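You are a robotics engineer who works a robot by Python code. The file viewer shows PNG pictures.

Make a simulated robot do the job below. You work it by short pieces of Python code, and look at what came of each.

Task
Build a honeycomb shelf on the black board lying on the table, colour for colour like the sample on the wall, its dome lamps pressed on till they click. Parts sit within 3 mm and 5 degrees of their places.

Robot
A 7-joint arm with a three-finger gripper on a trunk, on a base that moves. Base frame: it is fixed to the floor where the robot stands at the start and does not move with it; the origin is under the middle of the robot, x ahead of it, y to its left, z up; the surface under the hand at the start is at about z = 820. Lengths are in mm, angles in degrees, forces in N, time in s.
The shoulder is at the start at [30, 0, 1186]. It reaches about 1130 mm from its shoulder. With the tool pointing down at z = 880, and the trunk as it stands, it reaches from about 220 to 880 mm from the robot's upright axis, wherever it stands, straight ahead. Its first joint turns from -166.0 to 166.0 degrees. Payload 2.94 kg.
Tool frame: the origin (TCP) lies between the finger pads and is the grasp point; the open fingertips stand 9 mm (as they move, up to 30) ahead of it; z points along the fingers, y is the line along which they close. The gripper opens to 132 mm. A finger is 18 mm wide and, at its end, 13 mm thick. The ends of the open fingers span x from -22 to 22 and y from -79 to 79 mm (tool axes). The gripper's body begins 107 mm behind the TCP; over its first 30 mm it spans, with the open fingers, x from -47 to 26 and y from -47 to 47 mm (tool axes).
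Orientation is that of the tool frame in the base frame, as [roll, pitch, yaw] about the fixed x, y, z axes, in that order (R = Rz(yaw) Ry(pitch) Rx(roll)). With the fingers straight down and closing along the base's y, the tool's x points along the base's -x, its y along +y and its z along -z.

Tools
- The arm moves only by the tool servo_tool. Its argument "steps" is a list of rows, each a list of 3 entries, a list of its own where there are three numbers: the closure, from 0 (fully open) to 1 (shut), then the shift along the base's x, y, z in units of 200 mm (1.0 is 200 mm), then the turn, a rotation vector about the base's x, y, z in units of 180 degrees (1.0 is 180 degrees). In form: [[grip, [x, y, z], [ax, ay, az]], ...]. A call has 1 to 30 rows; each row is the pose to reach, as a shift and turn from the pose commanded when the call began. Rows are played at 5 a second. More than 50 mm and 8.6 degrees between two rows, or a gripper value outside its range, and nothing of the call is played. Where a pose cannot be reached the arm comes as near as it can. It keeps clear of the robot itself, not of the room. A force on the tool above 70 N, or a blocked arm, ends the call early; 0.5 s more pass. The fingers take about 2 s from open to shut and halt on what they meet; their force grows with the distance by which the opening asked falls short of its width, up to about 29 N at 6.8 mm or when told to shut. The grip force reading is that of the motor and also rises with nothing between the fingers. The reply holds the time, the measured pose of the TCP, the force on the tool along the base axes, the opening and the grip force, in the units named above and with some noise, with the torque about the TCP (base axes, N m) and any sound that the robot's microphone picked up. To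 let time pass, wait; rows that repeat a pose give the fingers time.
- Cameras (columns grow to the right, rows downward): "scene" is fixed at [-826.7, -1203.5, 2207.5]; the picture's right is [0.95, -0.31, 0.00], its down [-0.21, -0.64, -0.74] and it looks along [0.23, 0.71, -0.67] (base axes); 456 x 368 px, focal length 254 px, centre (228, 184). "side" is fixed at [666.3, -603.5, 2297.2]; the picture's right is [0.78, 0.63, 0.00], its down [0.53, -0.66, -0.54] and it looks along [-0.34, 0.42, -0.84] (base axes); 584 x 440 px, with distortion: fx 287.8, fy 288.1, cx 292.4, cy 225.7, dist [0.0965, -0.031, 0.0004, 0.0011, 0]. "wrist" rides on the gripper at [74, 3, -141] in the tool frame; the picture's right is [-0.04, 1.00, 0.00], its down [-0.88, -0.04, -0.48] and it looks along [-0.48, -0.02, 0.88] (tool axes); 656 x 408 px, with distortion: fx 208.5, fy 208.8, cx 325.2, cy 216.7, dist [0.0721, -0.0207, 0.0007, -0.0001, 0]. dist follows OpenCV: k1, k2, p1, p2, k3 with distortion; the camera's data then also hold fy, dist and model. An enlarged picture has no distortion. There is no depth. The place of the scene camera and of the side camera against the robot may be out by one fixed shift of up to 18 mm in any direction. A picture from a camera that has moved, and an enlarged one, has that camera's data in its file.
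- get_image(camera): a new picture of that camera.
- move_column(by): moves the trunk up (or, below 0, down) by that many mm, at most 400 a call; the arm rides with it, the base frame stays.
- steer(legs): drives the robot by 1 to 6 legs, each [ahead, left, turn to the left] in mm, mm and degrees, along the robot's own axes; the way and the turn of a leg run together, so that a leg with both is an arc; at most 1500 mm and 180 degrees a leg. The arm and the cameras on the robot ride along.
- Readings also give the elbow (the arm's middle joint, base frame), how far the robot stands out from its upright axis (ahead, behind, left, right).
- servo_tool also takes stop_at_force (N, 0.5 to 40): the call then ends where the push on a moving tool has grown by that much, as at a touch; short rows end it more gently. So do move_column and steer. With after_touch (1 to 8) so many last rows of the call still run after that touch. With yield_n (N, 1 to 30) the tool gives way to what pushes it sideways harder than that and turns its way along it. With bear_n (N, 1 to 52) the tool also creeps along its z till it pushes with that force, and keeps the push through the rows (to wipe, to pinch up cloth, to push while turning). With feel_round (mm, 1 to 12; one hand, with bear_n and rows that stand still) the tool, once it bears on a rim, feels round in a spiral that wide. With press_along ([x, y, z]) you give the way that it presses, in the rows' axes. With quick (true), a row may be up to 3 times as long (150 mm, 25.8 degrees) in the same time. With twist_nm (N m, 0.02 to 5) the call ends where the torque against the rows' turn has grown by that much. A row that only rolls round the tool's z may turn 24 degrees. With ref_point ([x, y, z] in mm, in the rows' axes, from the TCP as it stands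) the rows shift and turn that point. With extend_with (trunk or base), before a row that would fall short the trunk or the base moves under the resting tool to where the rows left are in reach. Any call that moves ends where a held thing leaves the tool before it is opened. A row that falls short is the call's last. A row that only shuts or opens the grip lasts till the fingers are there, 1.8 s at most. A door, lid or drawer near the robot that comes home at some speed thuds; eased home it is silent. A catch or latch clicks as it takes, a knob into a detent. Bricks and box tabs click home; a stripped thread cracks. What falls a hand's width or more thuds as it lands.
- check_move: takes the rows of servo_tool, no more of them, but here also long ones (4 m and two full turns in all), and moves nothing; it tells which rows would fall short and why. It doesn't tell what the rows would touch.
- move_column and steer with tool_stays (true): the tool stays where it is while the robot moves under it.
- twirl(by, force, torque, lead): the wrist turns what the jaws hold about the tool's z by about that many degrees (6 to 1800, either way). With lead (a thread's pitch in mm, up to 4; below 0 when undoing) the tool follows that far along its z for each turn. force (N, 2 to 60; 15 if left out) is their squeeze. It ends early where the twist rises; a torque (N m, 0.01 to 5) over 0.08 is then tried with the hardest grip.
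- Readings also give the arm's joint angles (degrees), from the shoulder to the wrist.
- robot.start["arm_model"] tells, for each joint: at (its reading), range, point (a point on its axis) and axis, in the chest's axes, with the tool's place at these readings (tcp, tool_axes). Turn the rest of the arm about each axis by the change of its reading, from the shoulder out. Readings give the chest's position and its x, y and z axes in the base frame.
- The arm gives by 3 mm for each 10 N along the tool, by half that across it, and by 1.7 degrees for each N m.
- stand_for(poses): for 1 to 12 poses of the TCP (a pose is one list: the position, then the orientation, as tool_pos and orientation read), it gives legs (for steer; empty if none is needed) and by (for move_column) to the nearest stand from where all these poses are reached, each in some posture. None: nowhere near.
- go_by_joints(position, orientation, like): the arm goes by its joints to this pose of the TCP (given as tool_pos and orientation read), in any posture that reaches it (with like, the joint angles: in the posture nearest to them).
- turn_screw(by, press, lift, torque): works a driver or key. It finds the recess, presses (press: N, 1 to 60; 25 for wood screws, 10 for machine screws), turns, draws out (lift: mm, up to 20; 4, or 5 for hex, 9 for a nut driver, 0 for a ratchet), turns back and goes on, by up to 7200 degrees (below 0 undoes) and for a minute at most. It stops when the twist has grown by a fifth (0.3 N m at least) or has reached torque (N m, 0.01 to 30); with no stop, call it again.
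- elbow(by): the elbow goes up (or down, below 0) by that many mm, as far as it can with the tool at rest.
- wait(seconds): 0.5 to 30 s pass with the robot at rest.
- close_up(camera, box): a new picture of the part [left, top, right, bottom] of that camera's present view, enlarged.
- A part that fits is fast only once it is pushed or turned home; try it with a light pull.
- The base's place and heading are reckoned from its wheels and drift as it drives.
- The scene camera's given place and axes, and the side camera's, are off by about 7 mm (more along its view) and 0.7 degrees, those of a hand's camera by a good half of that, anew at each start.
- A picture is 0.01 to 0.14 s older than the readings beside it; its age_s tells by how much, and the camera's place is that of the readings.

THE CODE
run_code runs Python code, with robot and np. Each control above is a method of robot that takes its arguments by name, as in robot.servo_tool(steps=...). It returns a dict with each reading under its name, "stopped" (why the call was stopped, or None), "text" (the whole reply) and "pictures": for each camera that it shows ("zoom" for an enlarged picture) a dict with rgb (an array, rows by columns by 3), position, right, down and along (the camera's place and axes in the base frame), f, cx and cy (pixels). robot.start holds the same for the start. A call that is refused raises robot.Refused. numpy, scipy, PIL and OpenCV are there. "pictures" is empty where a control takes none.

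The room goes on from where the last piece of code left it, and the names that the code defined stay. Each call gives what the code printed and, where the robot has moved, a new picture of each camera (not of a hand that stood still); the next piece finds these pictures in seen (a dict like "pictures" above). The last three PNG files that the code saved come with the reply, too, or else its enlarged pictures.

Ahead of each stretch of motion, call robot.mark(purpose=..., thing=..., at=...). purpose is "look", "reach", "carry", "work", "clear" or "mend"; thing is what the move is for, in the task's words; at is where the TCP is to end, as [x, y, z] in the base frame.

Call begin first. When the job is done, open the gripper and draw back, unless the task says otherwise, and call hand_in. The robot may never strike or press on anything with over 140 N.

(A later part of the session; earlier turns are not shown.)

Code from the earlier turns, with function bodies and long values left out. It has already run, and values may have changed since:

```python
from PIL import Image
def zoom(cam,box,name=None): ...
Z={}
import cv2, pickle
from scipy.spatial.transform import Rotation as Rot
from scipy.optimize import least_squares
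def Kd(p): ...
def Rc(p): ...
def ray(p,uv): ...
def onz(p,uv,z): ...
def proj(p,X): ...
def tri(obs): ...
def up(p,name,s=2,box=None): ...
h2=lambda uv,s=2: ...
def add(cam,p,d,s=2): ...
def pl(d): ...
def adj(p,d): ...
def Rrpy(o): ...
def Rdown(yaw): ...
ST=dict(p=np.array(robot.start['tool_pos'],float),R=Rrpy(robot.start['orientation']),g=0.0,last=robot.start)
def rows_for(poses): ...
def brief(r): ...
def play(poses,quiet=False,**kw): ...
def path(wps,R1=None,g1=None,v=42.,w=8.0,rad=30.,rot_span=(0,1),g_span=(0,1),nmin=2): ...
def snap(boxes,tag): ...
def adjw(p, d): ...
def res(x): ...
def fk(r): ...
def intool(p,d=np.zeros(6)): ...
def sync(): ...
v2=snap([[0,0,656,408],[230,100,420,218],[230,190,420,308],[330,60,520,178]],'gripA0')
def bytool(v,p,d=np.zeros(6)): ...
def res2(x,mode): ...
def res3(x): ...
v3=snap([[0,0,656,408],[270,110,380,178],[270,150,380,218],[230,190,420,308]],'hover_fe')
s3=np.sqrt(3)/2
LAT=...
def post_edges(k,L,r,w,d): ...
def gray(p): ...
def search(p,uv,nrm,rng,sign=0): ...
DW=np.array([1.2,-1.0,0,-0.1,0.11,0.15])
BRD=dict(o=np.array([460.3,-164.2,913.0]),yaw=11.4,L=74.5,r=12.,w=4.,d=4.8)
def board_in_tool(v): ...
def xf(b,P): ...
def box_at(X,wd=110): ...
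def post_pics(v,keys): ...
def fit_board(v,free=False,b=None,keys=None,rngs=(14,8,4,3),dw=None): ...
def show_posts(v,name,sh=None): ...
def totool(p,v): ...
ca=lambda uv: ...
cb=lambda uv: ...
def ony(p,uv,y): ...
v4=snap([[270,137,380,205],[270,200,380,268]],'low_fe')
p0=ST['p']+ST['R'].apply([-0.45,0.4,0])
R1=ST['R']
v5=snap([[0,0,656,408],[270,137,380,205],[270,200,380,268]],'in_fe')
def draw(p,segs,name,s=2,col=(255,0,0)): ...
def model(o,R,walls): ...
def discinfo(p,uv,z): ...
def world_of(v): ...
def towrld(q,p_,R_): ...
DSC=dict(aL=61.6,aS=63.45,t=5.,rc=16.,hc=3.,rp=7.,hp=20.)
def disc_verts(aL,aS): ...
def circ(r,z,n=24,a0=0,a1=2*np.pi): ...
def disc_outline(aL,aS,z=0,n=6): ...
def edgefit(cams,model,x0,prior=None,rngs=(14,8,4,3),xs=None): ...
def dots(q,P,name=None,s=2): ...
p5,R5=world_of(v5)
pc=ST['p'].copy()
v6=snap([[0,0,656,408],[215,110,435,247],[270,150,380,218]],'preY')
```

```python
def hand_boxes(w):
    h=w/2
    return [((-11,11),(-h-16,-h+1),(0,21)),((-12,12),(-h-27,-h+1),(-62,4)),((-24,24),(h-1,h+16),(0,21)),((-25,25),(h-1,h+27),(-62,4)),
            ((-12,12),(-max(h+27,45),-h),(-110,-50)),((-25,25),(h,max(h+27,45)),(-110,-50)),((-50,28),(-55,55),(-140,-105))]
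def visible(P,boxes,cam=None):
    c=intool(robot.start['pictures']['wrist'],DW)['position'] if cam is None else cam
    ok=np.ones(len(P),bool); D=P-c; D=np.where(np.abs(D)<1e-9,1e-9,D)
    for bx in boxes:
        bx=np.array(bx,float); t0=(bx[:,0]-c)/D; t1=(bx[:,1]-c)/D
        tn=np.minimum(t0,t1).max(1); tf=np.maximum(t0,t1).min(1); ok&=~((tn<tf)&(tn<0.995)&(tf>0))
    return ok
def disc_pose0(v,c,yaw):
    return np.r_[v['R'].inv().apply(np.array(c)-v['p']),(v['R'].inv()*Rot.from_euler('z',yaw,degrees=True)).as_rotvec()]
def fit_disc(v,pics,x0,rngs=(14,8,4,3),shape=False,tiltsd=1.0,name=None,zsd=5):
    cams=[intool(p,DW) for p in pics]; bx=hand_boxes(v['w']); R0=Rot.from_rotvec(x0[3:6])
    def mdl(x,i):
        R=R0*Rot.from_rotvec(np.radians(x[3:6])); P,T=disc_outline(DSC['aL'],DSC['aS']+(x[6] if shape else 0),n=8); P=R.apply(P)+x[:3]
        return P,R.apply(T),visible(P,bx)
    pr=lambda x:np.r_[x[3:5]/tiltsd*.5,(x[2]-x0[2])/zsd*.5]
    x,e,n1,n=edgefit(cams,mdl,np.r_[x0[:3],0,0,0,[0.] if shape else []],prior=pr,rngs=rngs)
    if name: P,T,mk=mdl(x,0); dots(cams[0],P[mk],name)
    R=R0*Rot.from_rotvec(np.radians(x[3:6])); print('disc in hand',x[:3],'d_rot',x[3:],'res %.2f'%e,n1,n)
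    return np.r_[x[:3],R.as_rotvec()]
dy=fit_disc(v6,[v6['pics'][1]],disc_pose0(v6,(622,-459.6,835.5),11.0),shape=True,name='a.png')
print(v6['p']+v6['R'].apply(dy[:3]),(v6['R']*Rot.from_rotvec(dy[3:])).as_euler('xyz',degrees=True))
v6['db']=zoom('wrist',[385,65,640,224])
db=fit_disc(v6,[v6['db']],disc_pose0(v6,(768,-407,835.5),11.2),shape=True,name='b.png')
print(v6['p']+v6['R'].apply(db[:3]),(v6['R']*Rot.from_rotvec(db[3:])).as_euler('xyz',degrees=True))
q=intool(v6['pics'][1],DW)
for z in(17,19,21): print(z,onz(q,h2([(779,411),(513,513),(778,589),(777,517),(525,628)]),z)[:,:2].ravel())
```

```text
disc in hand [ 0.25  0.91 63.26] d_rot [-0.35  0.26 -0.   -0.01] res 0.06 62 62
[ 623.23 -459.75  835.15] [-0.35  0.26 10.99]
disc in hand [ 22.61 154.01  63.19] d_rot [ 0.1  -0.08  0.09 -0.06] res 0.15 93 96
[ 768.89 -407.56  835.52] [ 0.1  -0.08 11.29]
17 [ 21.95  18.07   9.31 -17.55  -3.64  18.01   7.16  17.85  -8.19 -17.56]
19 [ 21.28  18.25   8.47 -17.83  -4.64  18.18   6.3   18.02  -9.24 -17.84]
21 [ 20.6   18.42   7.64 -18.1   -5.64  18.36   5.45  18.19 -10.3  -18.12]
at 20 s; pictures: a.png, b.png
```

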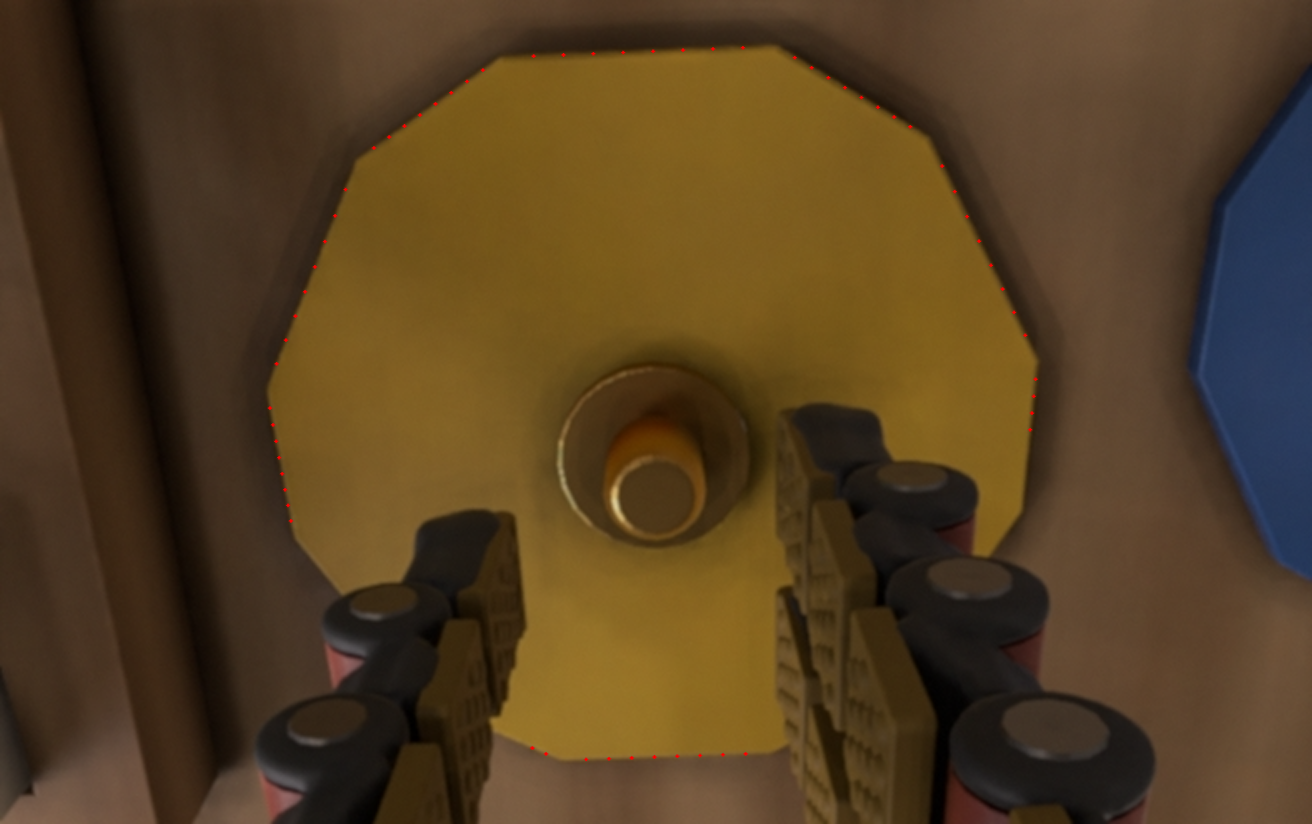

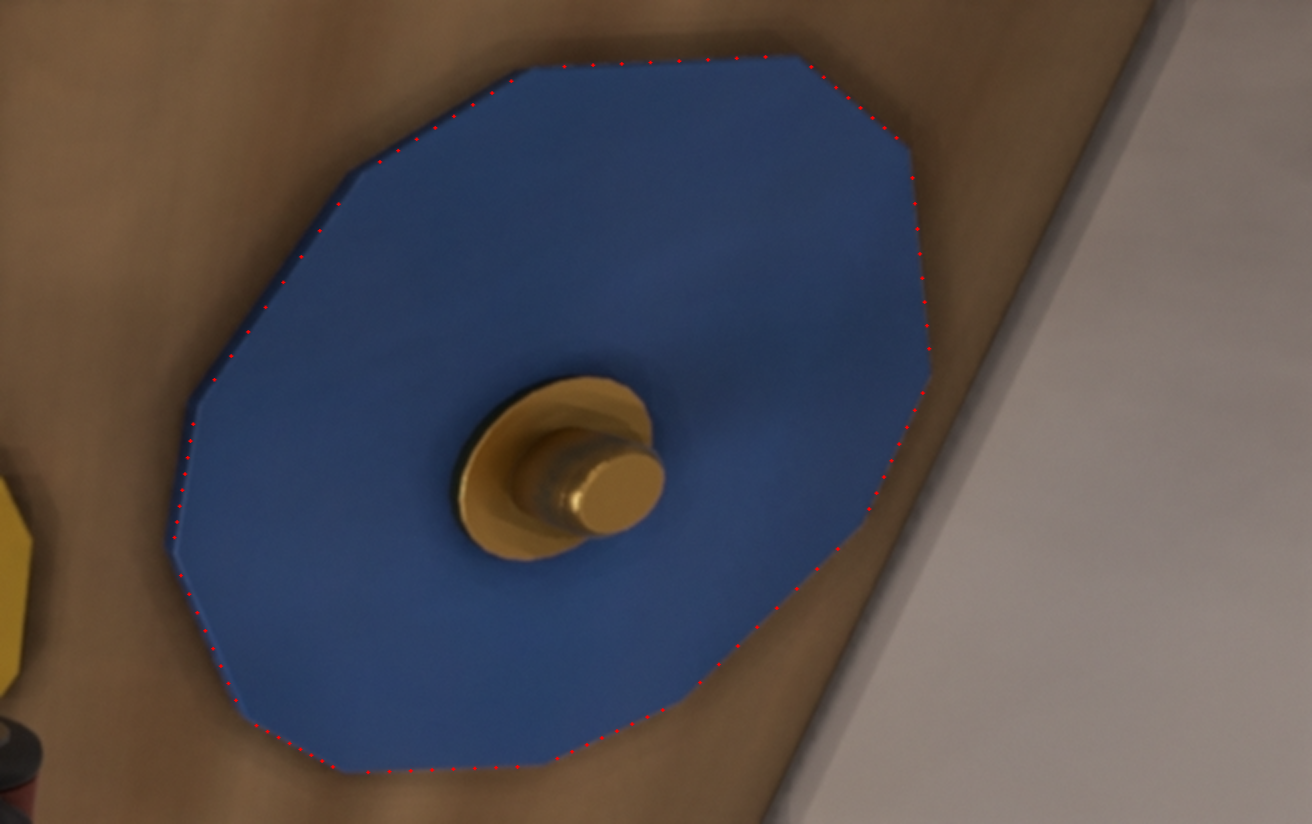

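```python
Rb=Rot.from_euler('z',BRD['yaw'],degrees=True)
def bpt(uv,z=913.): return np.r_[(BRD['o']+Rb.apply(np.r_[np.array(uv,float)*BRD['L'],0]))[:2],z]
CELL=dict(yellow=(0,1),red=(s3,-.5),blue=(-s3,-.5))
R1=ST['R']; tgt=ST['p']+R1.apply([0.5,0.3,38.7]); print(tgt)
ps=path([tgt],R1,0.78,v=14)+[(tgt,R1,1.0)]
r=play(ps)
c=bpt(CELL['yellow'],949); robot.mark(purpose='carry',thing='yellow back panel',at=[c[0],c[1],875])
r=play(path([tgt+[0,0,112],c+[0,0,22],c],Rdown(101.4),1.0,rad=45,rot_span=(0.2,0.9)))
v7=snap([[0,0,656,408],[185,90,465,264]],'hoverY'); post_pics(v7,'abcdhi')
up(v7['pics'][0],'a.png',2); up(v7['pics'][1],'b.png',2)
```

```text
[ 622.2  -459.05  858.3 ]
t 22.4 pos [622.8, -458.7, 859.4] ori [-179.9, 0.4, 101.4] F [-0.8, 0.8, -0.3] T [-0.01, 0.05, 0.02] w 15.3 ff 25.4 stop None
   joints allow a turn about the tool's z of: [130.0, -210.0]
t 26.7 pos [446.5, -92.4, 949.7] ori [-179.9, 0.1, 101.4] F [-0.1, 0.4, -0.7] T [0.02, 0.0, 0.0] w 15.0 ff 28.7 stop None
   joints allow a turn about the tool's z of: [100.0, -230.0]
at 27 s; pictures: scene, wrist, side, a.png, b.png
```

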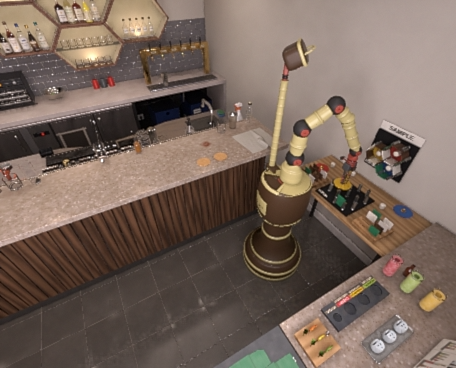

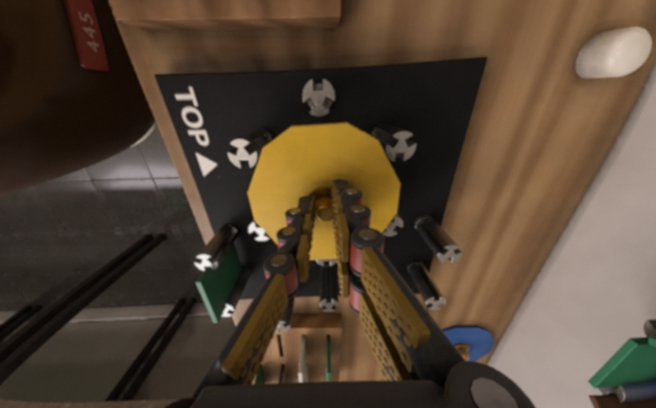

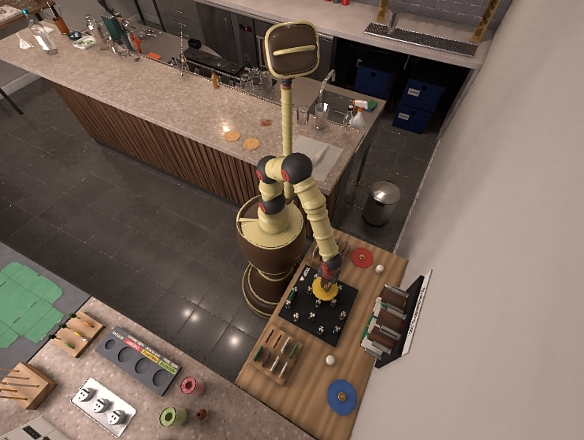

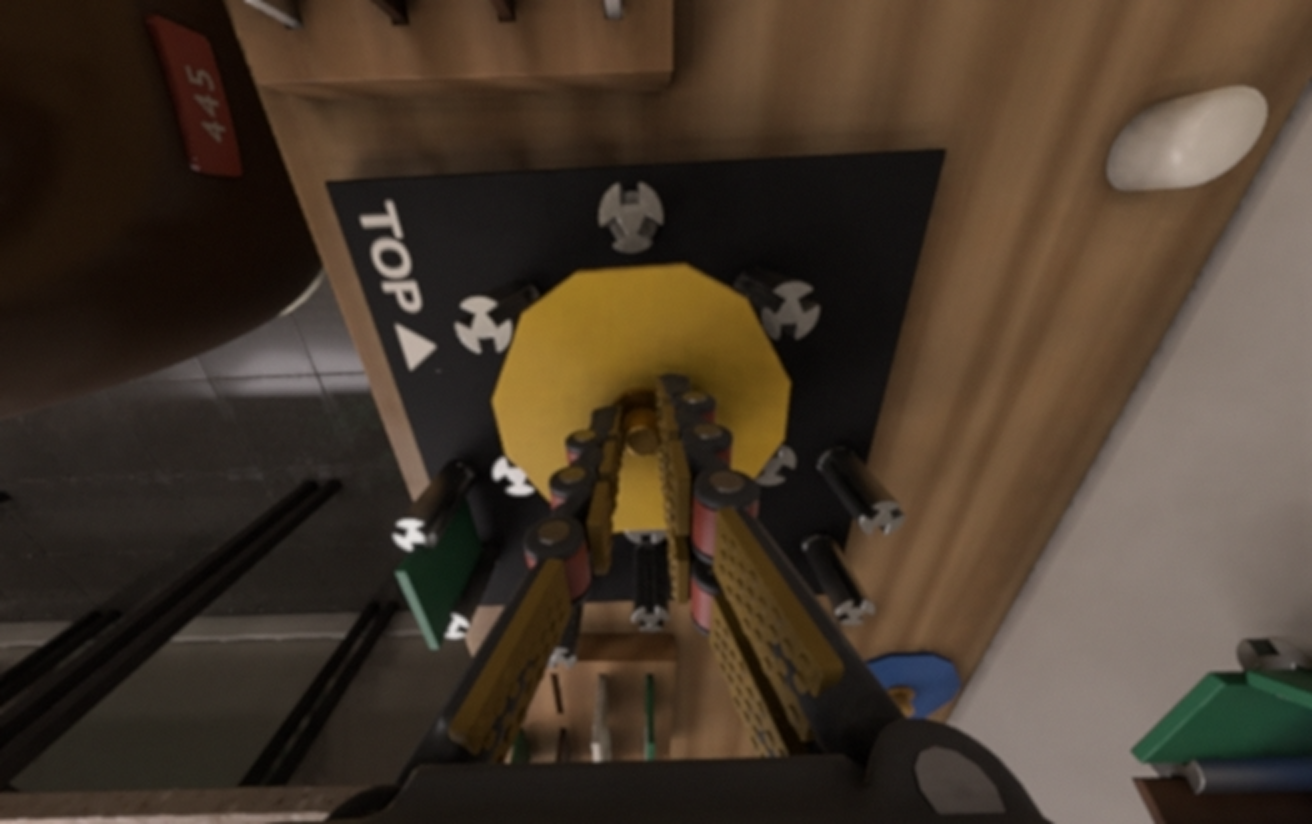

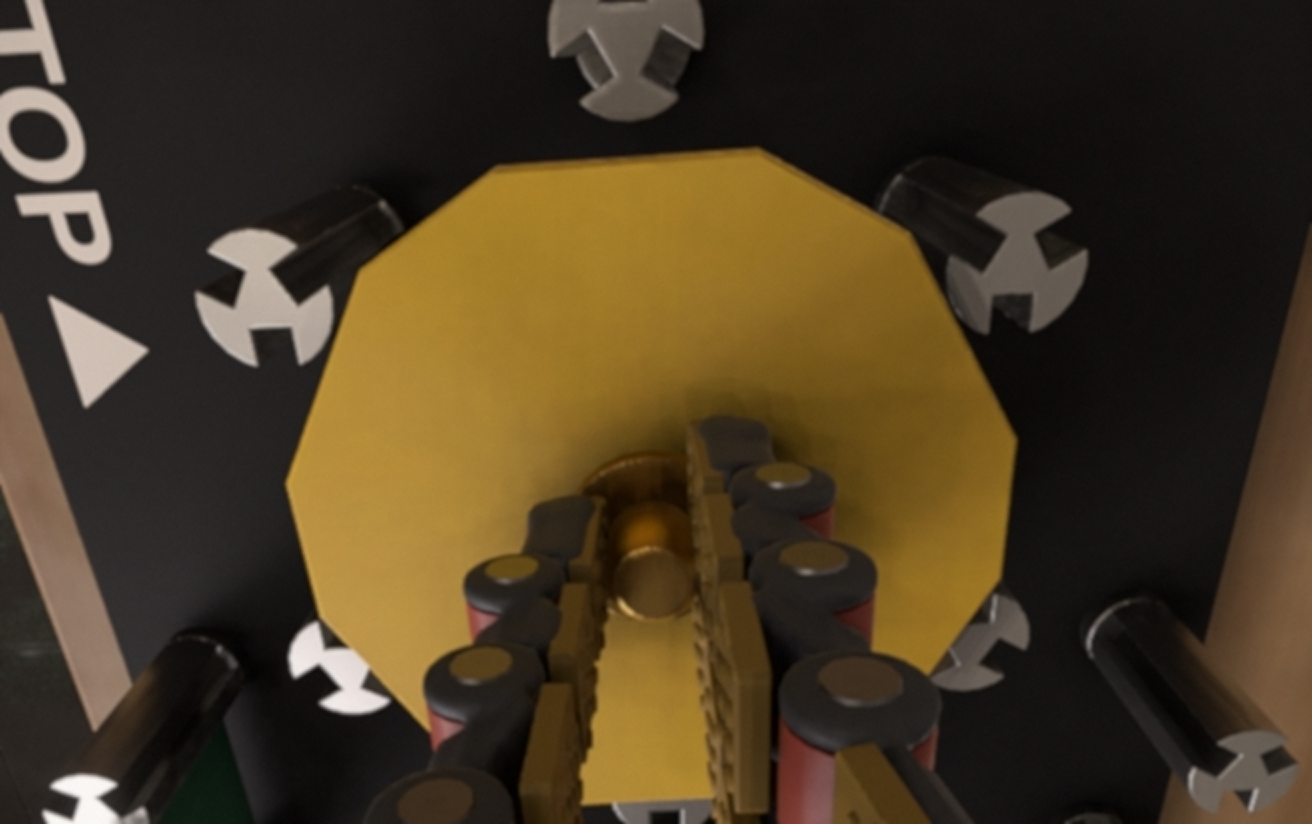

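```python
post_pics(v7,'abceimj')
b,sh,e,n=fit_board(v7); print(e,n,world_of(v7)[0],world_of(v7)[1].as_euler('xyz',degrees=True)); show_posts(v7,'b.png')
dd=fit_disc(v7,[v7['pics'][1]],np.r_[-0.3,0.6,24.5,dy[3:]],name='a.png',tiltsd=3)
def disc_vs_cell(v,dd,cell):
    # disc pose in the board's frame, about the cell's middle
    Rbt=Rot.from_rotvec(v['b'][3:]); pos=Rbt.inv().apply(dd[:3]-v['b'][:3])-np.r_[np.array(CELL[cell])*BRD['L'],0]
    e=(Rbt.inv()*Rot.from_rotvec(dd[3:])).as_euler('xyz',degrees=True); print('disc against cell',pos,e); return pos,e
disc_vs_cell(v7,dd,'yellow')
```

```text
0.38326498397603054 417 [446.07 -93.57 949.53] [179.94   0.1  101.39]
disc in hand [-0.67  0.64 23.66] d_rot [-0.03  0.15  1.51] res 0.11 62 62
disc against cell [ 0.67 -3.17 12.87] [-0.56  0.46  1.1 ]
at 27 s; pictures: b.png, a.png
```

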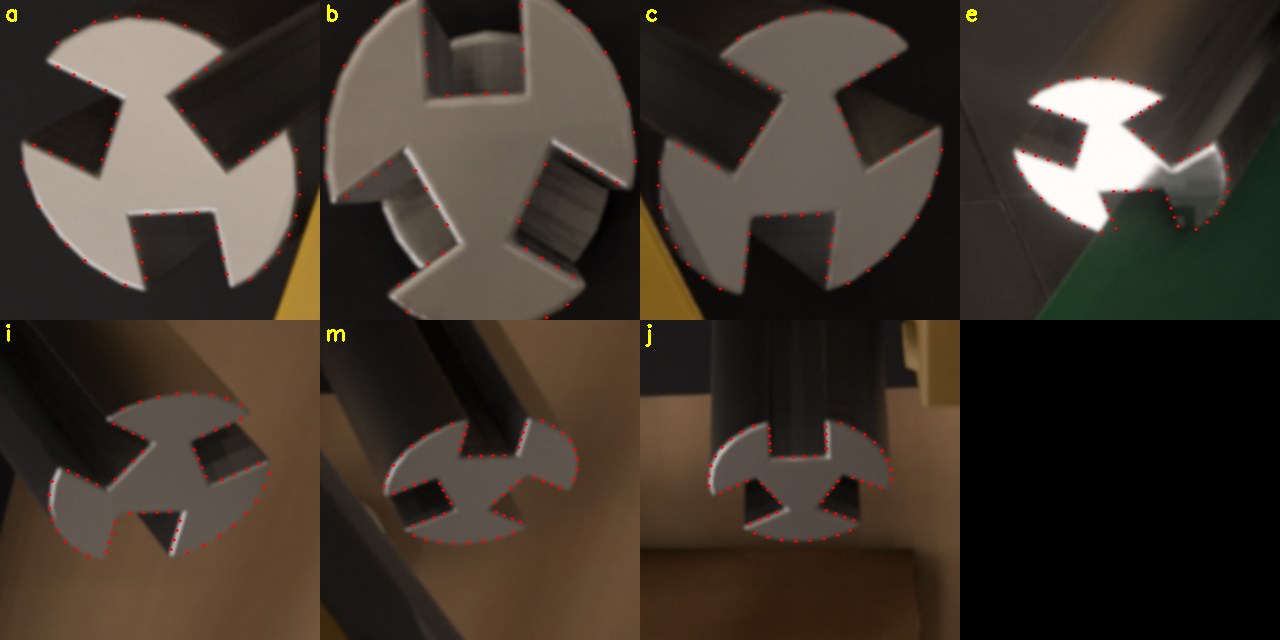

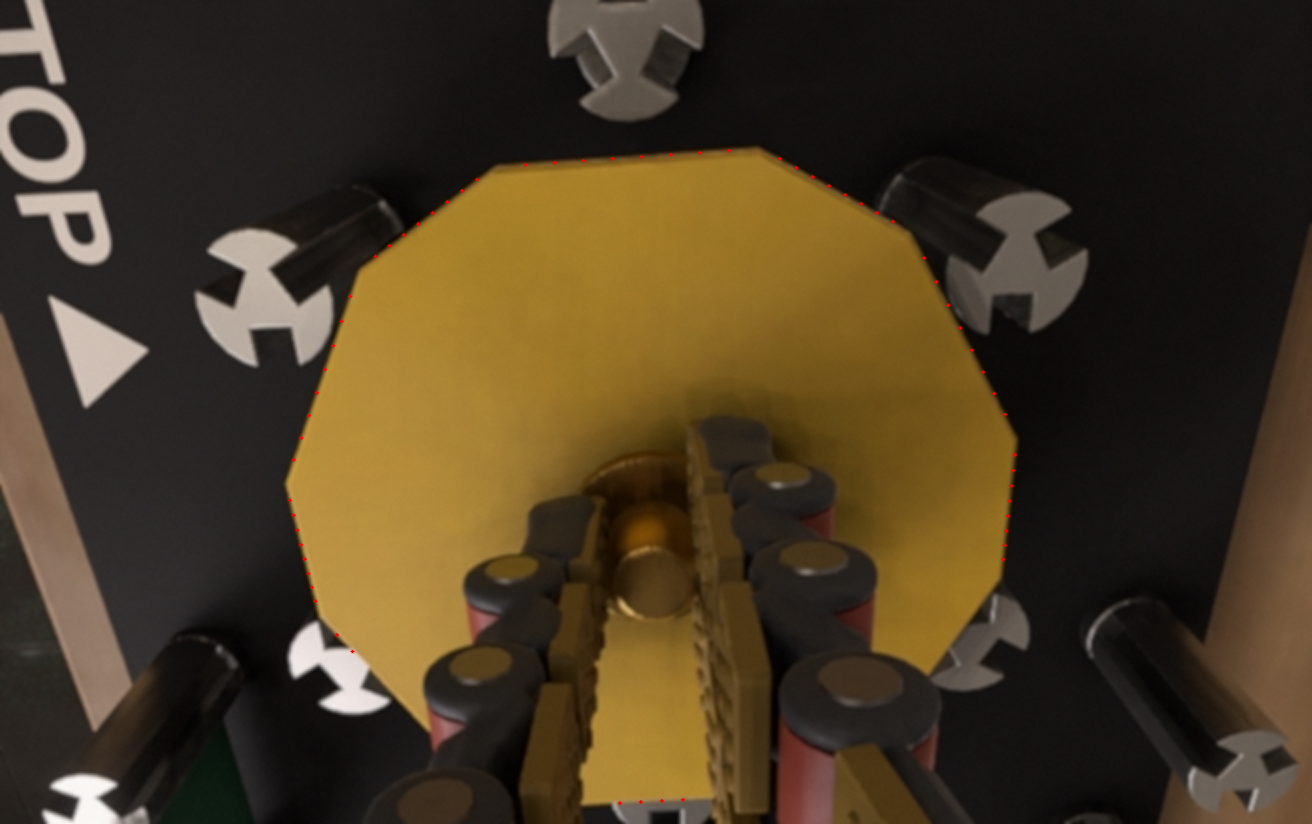

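```python
def fit_disc(v,pics,x0,rngs=(14,8,4,3),tiltsd=1.0,name=None,zsd=5,extra=None):
    cams=[intool(p,DW) for p in pics]; bx=hand_boxes(v['w']); R0=Rot.from_rotvec(x0[3:6])
    P0,T0=disc_outline(DSC['aL'],DSC['aS'],n=8); cd=R0.inv().apply(cams[0]['position']-x0[:3])
    side=((cd[:2]-P0[:,:2])*np.c_[T0[:,1],-T0[:,0]]).sum(1); P0[side>0,2]=-DSC['t']; use=side<25
    def mdl(x,i):
        R=R0*Rot.from_rotvec(np.radians(x[3:6])); P=R.apply(P0)+x[:3]
        return P,R.apply(T0),visible(P,bx)&use&(extra(P) if extra else True)
    pr=lambda x:np.r_[x[3:5]/tiltsd*.5,(x[2]-x0[2])/zsd*.5]
    x,e,n1,n=edgefit(cams,mdl,np.r_[x0[:3],0,0,0],prior=pr,rngs=rngs)
    if name: P,T,mk=mdl(x,0); dots(cams[0],P[mk],name)
    R=R0*Rot.from_rotvec(np.radians(x[3:6])); print('disc in hand',x[:3],'d_rot',x[3:],'res %.2f'%e,n1,n)
    return np.r_[x[:3],R.as_rotvec()]
dd=fit_disc(v7,[v7['pics'][1]],dd,tiltsd=3,rngs=(4,3)); pos,e=disc_vs_cell(v7,dd,'yellow')
ST['p']=world_of(v7)[0]
pa=ST['p'].copy(); p0=pa-Rb.apply([pos[0],pos[1],0]); R0=ST['R']; R1=Rot.from_euler('z',-e[2],degrees=True)*R0
D=pos[2]+62.5; g=pos[2]-5
ps=[((pa+p0)/2-[0,0,1.2],Rot.from_euler('z',-e[2]/2,degrees=True)*R0,1.0)]+[(p0-[0,0,d],R1,1.0) for d in [3,5,g-.5,g+1.5,g+4,g+8]+list(np.arange(g+12.5,D-5,4.8))+[D-3,D-1,D+.5,D+1.7,D+2.9,D+4]]
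print(len(ps),D)
r=play(ps,stop_at_force=5)
v8=snap([[0,0,656,408],[185,90,465,264]],'inY'); post_pics(v8,'abcim')
b,sh,e,n=fit_board(v8); print(e,n,world_of(v8)[0]); dd8=fit_disc(v8,[v8['pics'][1]],dd,tiltsd=3,rngs=(6,4,3),name='a.png'); disc_vs_cell(v8,dd8,'yellow')
```

```text
disc in hand [-0.83  0.61 23.52] d_rot [ 0.42 -0.12  0.  ] res 0.09 62 62
disc against cell [ 0.64 -3.33 13.01] [-0.15  0.34  1.1 ]
24 75.5124543433819
t 31.4 pos [445.5, -88.2, 876.6] ori [-179.8, 0.1, 100.5] F [0.1, -0.5, -1.0] T [-0.02, 0.05, -0.04] w 15.0 ff 28.5 stop stopped in row 21: the force on the tool changed by as much as was asked; the commanded pose now lies on the row's line, as far along as the tool got
   joints allow a turn about the tool's z of: [100.0, -240.0] | stopped in row 21: the force on the tool changed by as much as was asked; the commanded pose now lies on the row's line, as far along as the tool got
0.683766597113627 224 [445.71 -89.73 876.91]
disc in hand [-0.89  0.56 23.47] d_rot [ 0.04 -0.33 -0.1 ] res 0.10 53 59
disc against cell [  0.98   0.46 -59.56] [-0.05  0.05  0.09]
at 31 s; pictures: scene, wrist, side, a.png
```

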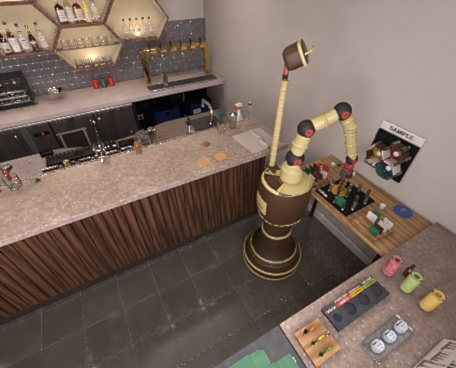

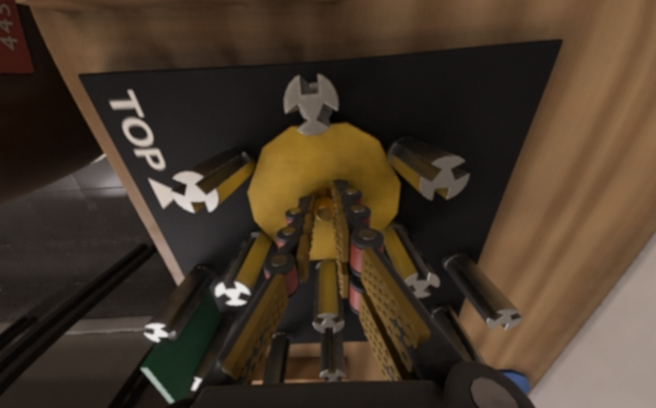

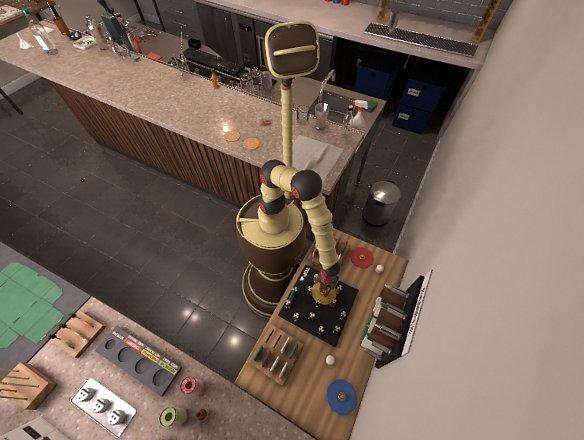

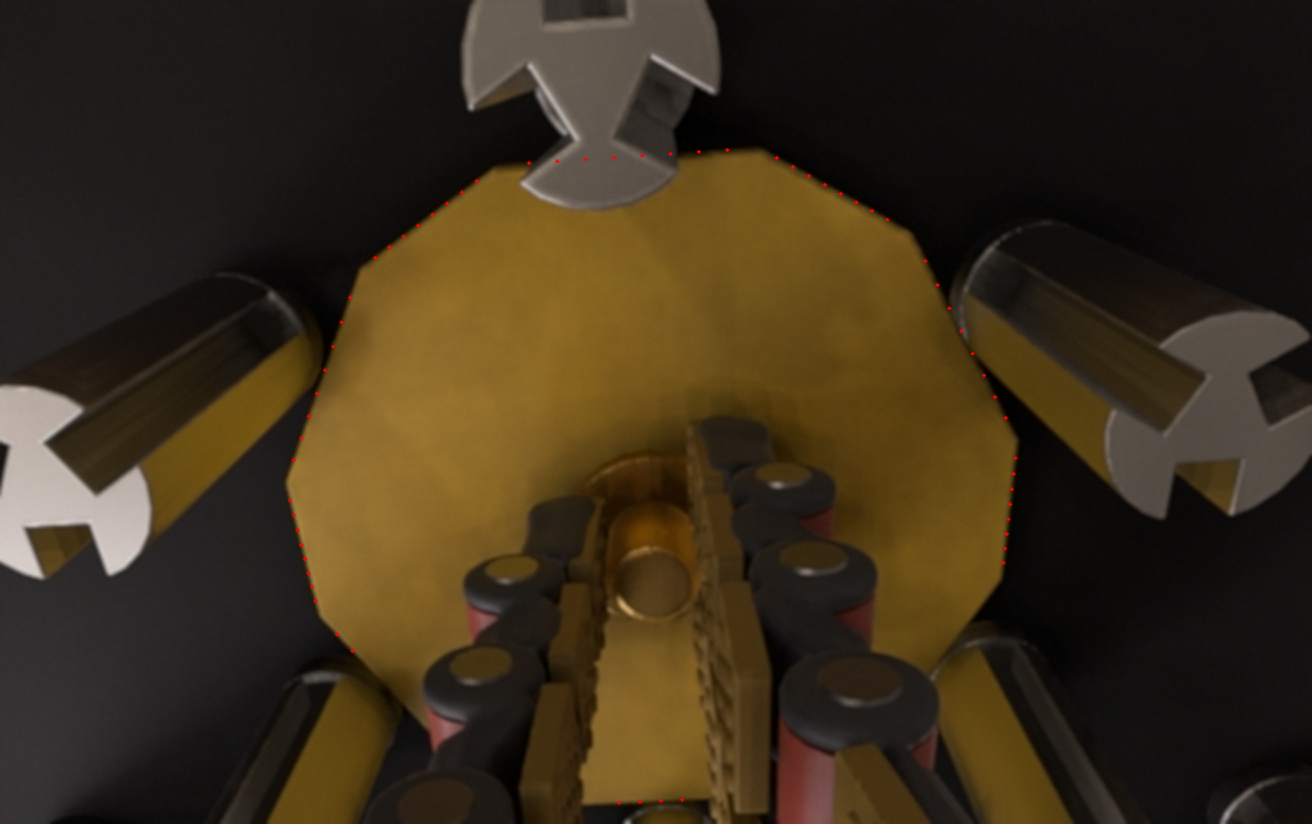

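```python
def inboard(v,p):
    q=intool(p,DW); Ri=Rot.from_rotvec(v['b'][3:]).inv(); q['position']=Ri.apply(q['position']-v['b'][:3])
    for k in('right','down','along'): q[k]=Ri.apply(q[k])
    return q
VV=[v3,v5,v7,v8]; cams=[inboard(v,v['pics'][0]) for v in VV]
def mdl(x,i):
    z,u0,u1,w0,w1=x; t=np.linspace(.03,.97,40); c=cams[i]['position']
    P=np.r_[np.c_[0*t+u0,w0+(w1-w0)*t],np.c_[0*t+u1,w0+(w1-w0)*t],np.c_[u0+(u1-u0)*t,0*t+w0],np.c_[u0+(u1-u0)*t,0*t+w1]]
    T=np.r_[np.tile([0,1,0],(80,1)),np.tile([1,0,0],(80,1))].astype(float); P=np.c_[P,np.full(160,z)]
    mk=np.repeat([c[0]>u0,c[0]<u1,c[1]>w0,c[1]<w1],40)&visible(xf(VV[i]['b'],P),hand_boxes(VV[i]['w']))
    return P,T,mk
xx,e,n1,n=edgefit(cams,mdl,[-66,-152,154,-135.4,172],rngs=(4,3,2)); print(xx,e,n1,n)
pz=zoom('wrist',[380,125,490,193]); Image.fromarray(cv2.resize(np.clip((pz['rgb']/255.)**.55*300,0,255).astype(np.uint8),None,fx=2,fy=2,interpolation=cv2.INTER_CUBIC)).save('a.png')
q=inboard(v8,pz); c=np.r_[np.array(LAT['c'])*74.5,0]
im=np.array(Image.open('a.png'))
for z,col in((-60,(255,0,0)),(-66,(0,255,0))):
    for u in (proj(q,circ(11.9,z,40)[0]+c)+.5)*2-.5: cv2.circle(im,(int(u[0]*16),int(u[1]*16)),20,col,-1,cv2.LINE_AA,4)
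Image.fromarray(im).save('a.png'); show_posts(v8,'b.png')
```

```text
[ -66.61 -153.73  153.35 -134.11  173.05] 0.13539018282921816 307 316
at 31 s; pictures: a.png, b.png
```

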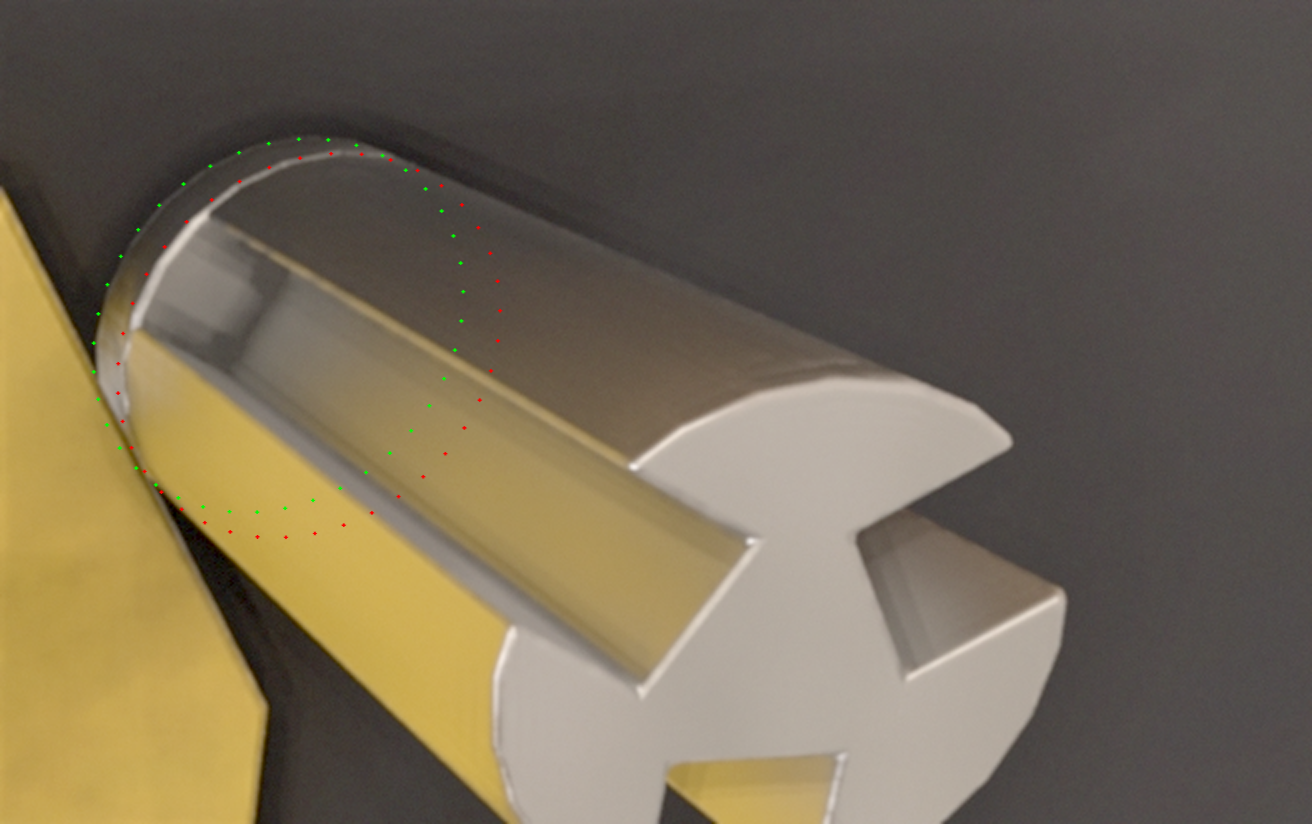

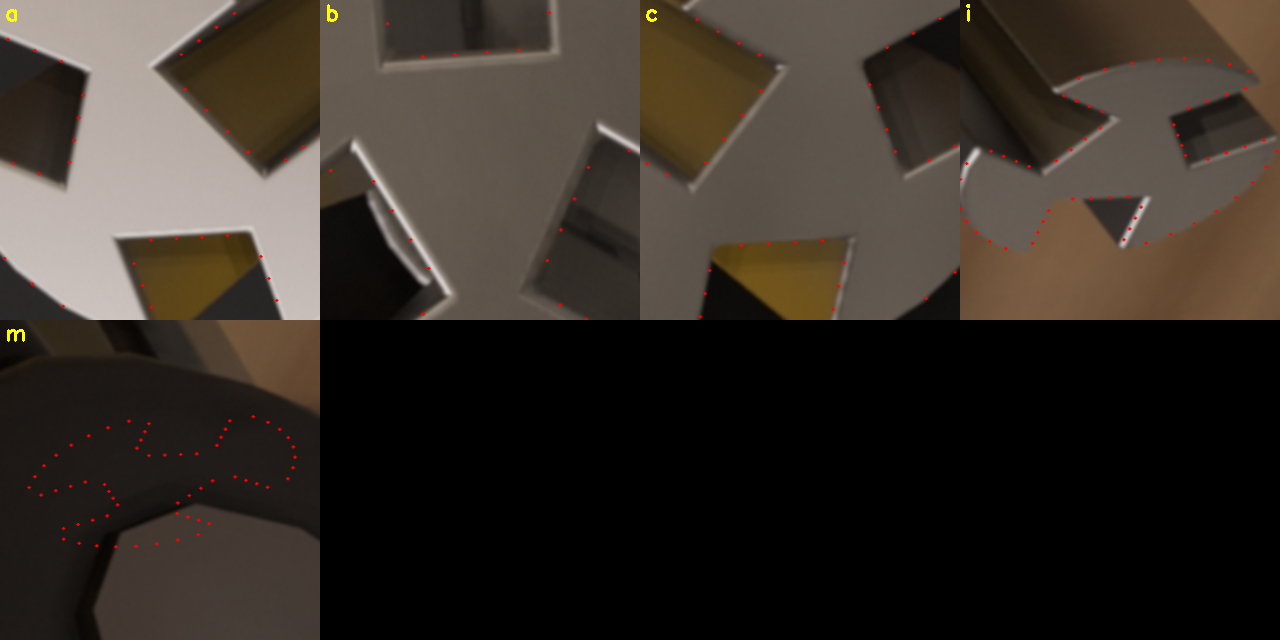

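```python
ST['p']=np.r_[p0[:2],876.9]; ST['R']=R1; pc=ST['p'].copy()
robot.mark(purpose='clear',thing='yellow back panel',at=[pc[0],pc[1],955])
r=play([(pc,R1,0.78)],quiet=True)
v8b=snap([[185,90,465,264]],'relY'); v8b['b']=v8['b']; d_=fit_disc(v8b,v8b['pics'],dd8,tiltsd=3,rngs=(8,4,3)); disc_vs_cell(v8b,d_,'yellow')
robot.mark(purpose='reach',thing='red back panel',at=[491.5,215.5,859])
r=play(path([pc+[0,0,88],(491.5,215.5,960),(491.5,215.5,890)],Rdown(103.5),0.73,rad=40,g_span=(0.1,0.7),rot_span=(0.2,0.8)))
v9=snap([[0,0,656,408],[205,105,445,254]],'preR')
d9=fit_disc(v9,[v9['pics'][1]],disc_pose0(v9,(491.5,215.5,835.5),13.5),name='b.png',rngs=(20,10,4,3))
up(v9['pics'][0],'a.png',2)
```

```text
disc in hand [-0.64  1.11 24.36] d_rot [-0.1  -0.08  0.08] res 0.09 54 59
disc against cell [  1.53   0.71 -60.44] [-0.15 -0.04  0.18]
t 35.8 pos [492.5, 217.9, 889.4] ori [-179.6, 0.3, 103.7] F [-0.2, -0.5, -0.2] T [-0.01, -0.02, -0.02] w 34.8 ff 0.0 stop None
   joints allow a turn about the tool's z of: [70.0, -270.0]
disc in hand [ 1.48 -1.26 54.97] d_rot [-0.01  0.13  0.12] res 0.14 57 61
at 36 s; pictures: scene, wrist, side, b.png, a.png
```

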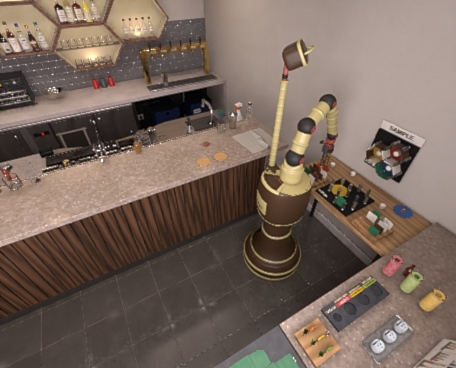

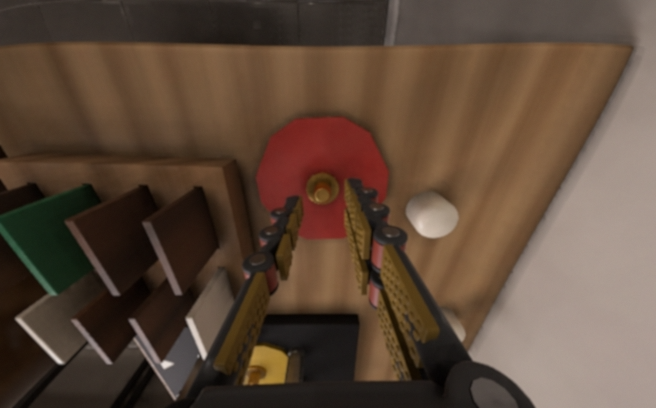

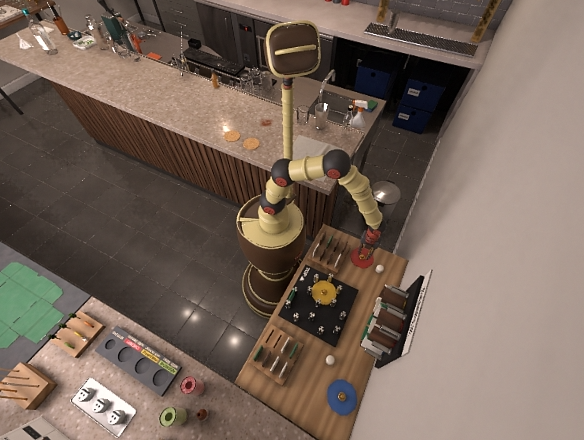

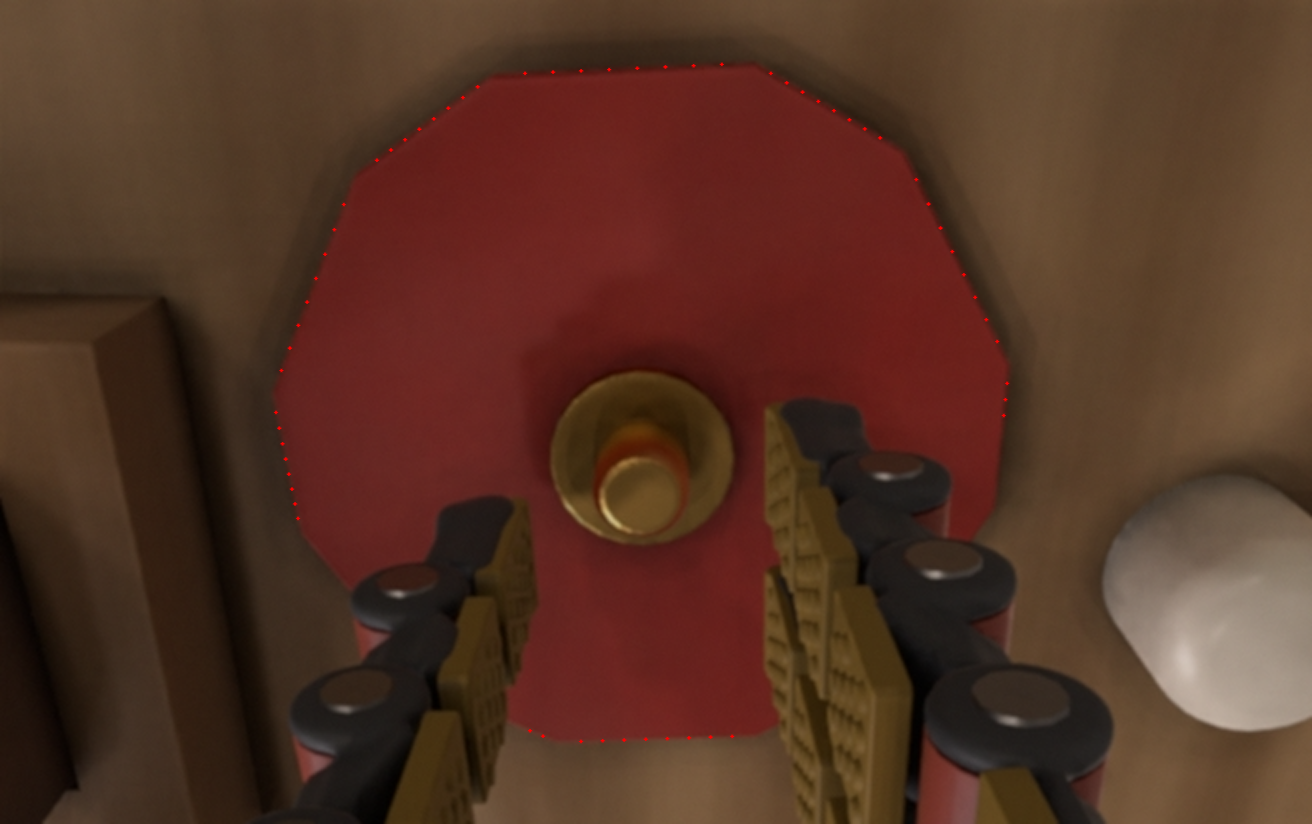

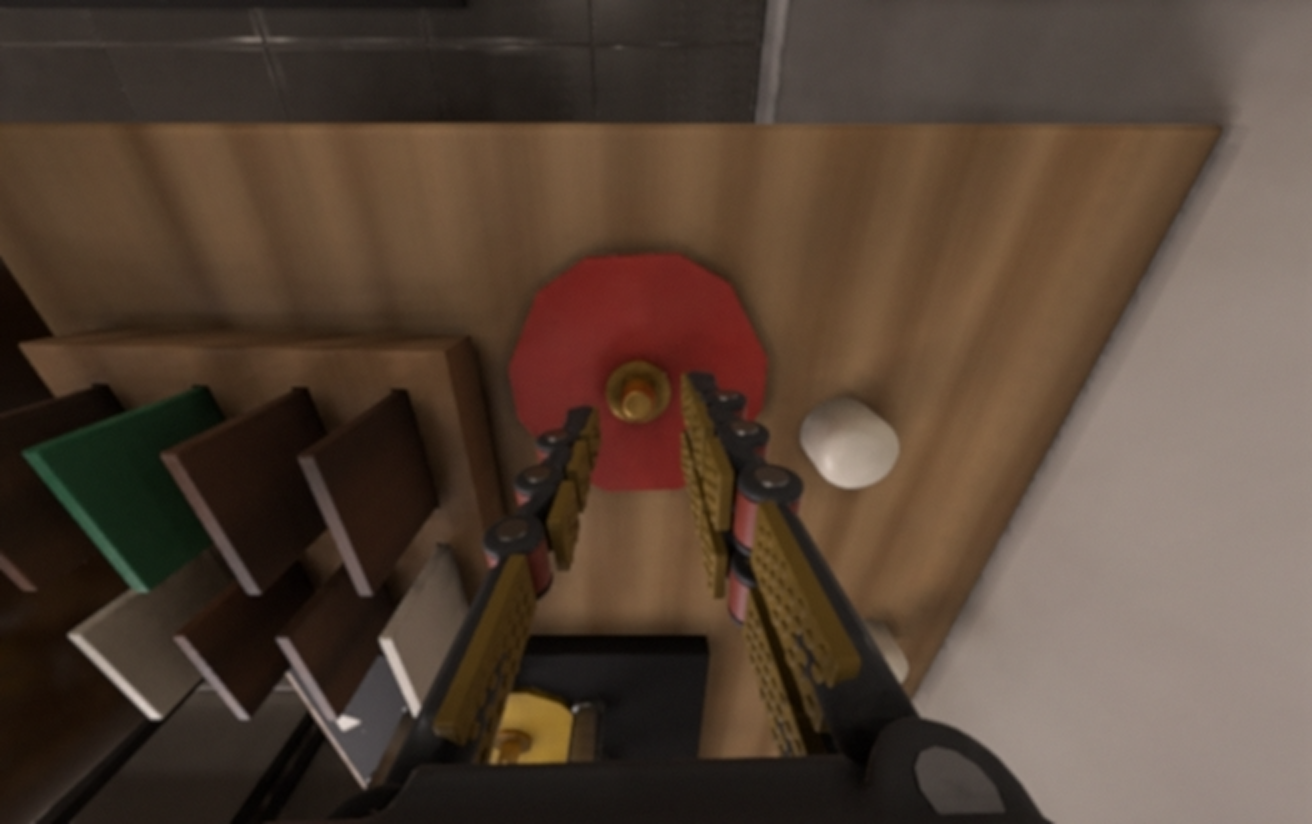

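```python
v9['lamp']=zoom('wrist',[375,180,485,248]); v9['rack']=zoom('wrist',[0,170,300,357])
R1=ST['R']; tgt=ST['p']+R1.apply(d9[:3]-[-0.7,0.6,24.0]); print(tgt)
r=play(path([tgt],R1,0.78,v=14)+[(tgt,R1,1.0)])
c=bpt(CELL['red'],949); robot.mark(purpose='carry',thing='red back panel',at=[c[0],c[1],876])
r=play(path([tgt+[0,0,108],c+[0,0,18],c],Rdown(100.9),1.0,rad=45,rot_span=(0.2,0.9)))
v10=snap([[0,0,656,408],[185,90,465,264]],'hoverR'); post_pics(v10,'abcdghi')
b,sh,e,n=fit_board(v10); print(e,n,world_of(v10)[0],world_of(v10)[1].as_euler('xyz',degrees=True))
dd=fit_disc(v10,[v10['pics'][1]],np.r_[-0.7,0.6,24,d9[3:]],name='a.png',tiltsd=3); pos,e=disc_vs_cell(v10,dd,'red')
up(v10['pics'][0],'b.png',2)
```

```text
[489.18 217.18 859.03]
t 37.8 pos [490.0, 218.7, 858.5] ori [-179.8, 0.4, 103.8] F [0.5, 0.6, -0.1] T [-0.01, 0.01, -0.01] w 14.9 ff 28.4 stop None
   joints allow a turn about the tool's z of: [70.0, -270.0]
t 41.9 pos [532.1, -186.9, 948.9] ori [-179.8, 0.2, 101.3] F [-0.3, 0.6, -0.4] T [-0.01, -0.04, -0.04] w 14.9 ff 28.6 stop None
   joints allow a turn about the tool's z of: [110.0, -230.0]
0.48905174216918035 215 [ 531.44 -188.32  948.18] [-179.97   -0.05  101.23]
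disc in hand [-0.27  0.7  23.91] d_rot [-0.66  0.79 -0.  ] res 0.15 60 61
disc against cell [ 1.14 -0.71 11.27] [-0.32  0.54 -0.25]
at 42 s; pictures: scene, wrist, side, a.png, b.png
```

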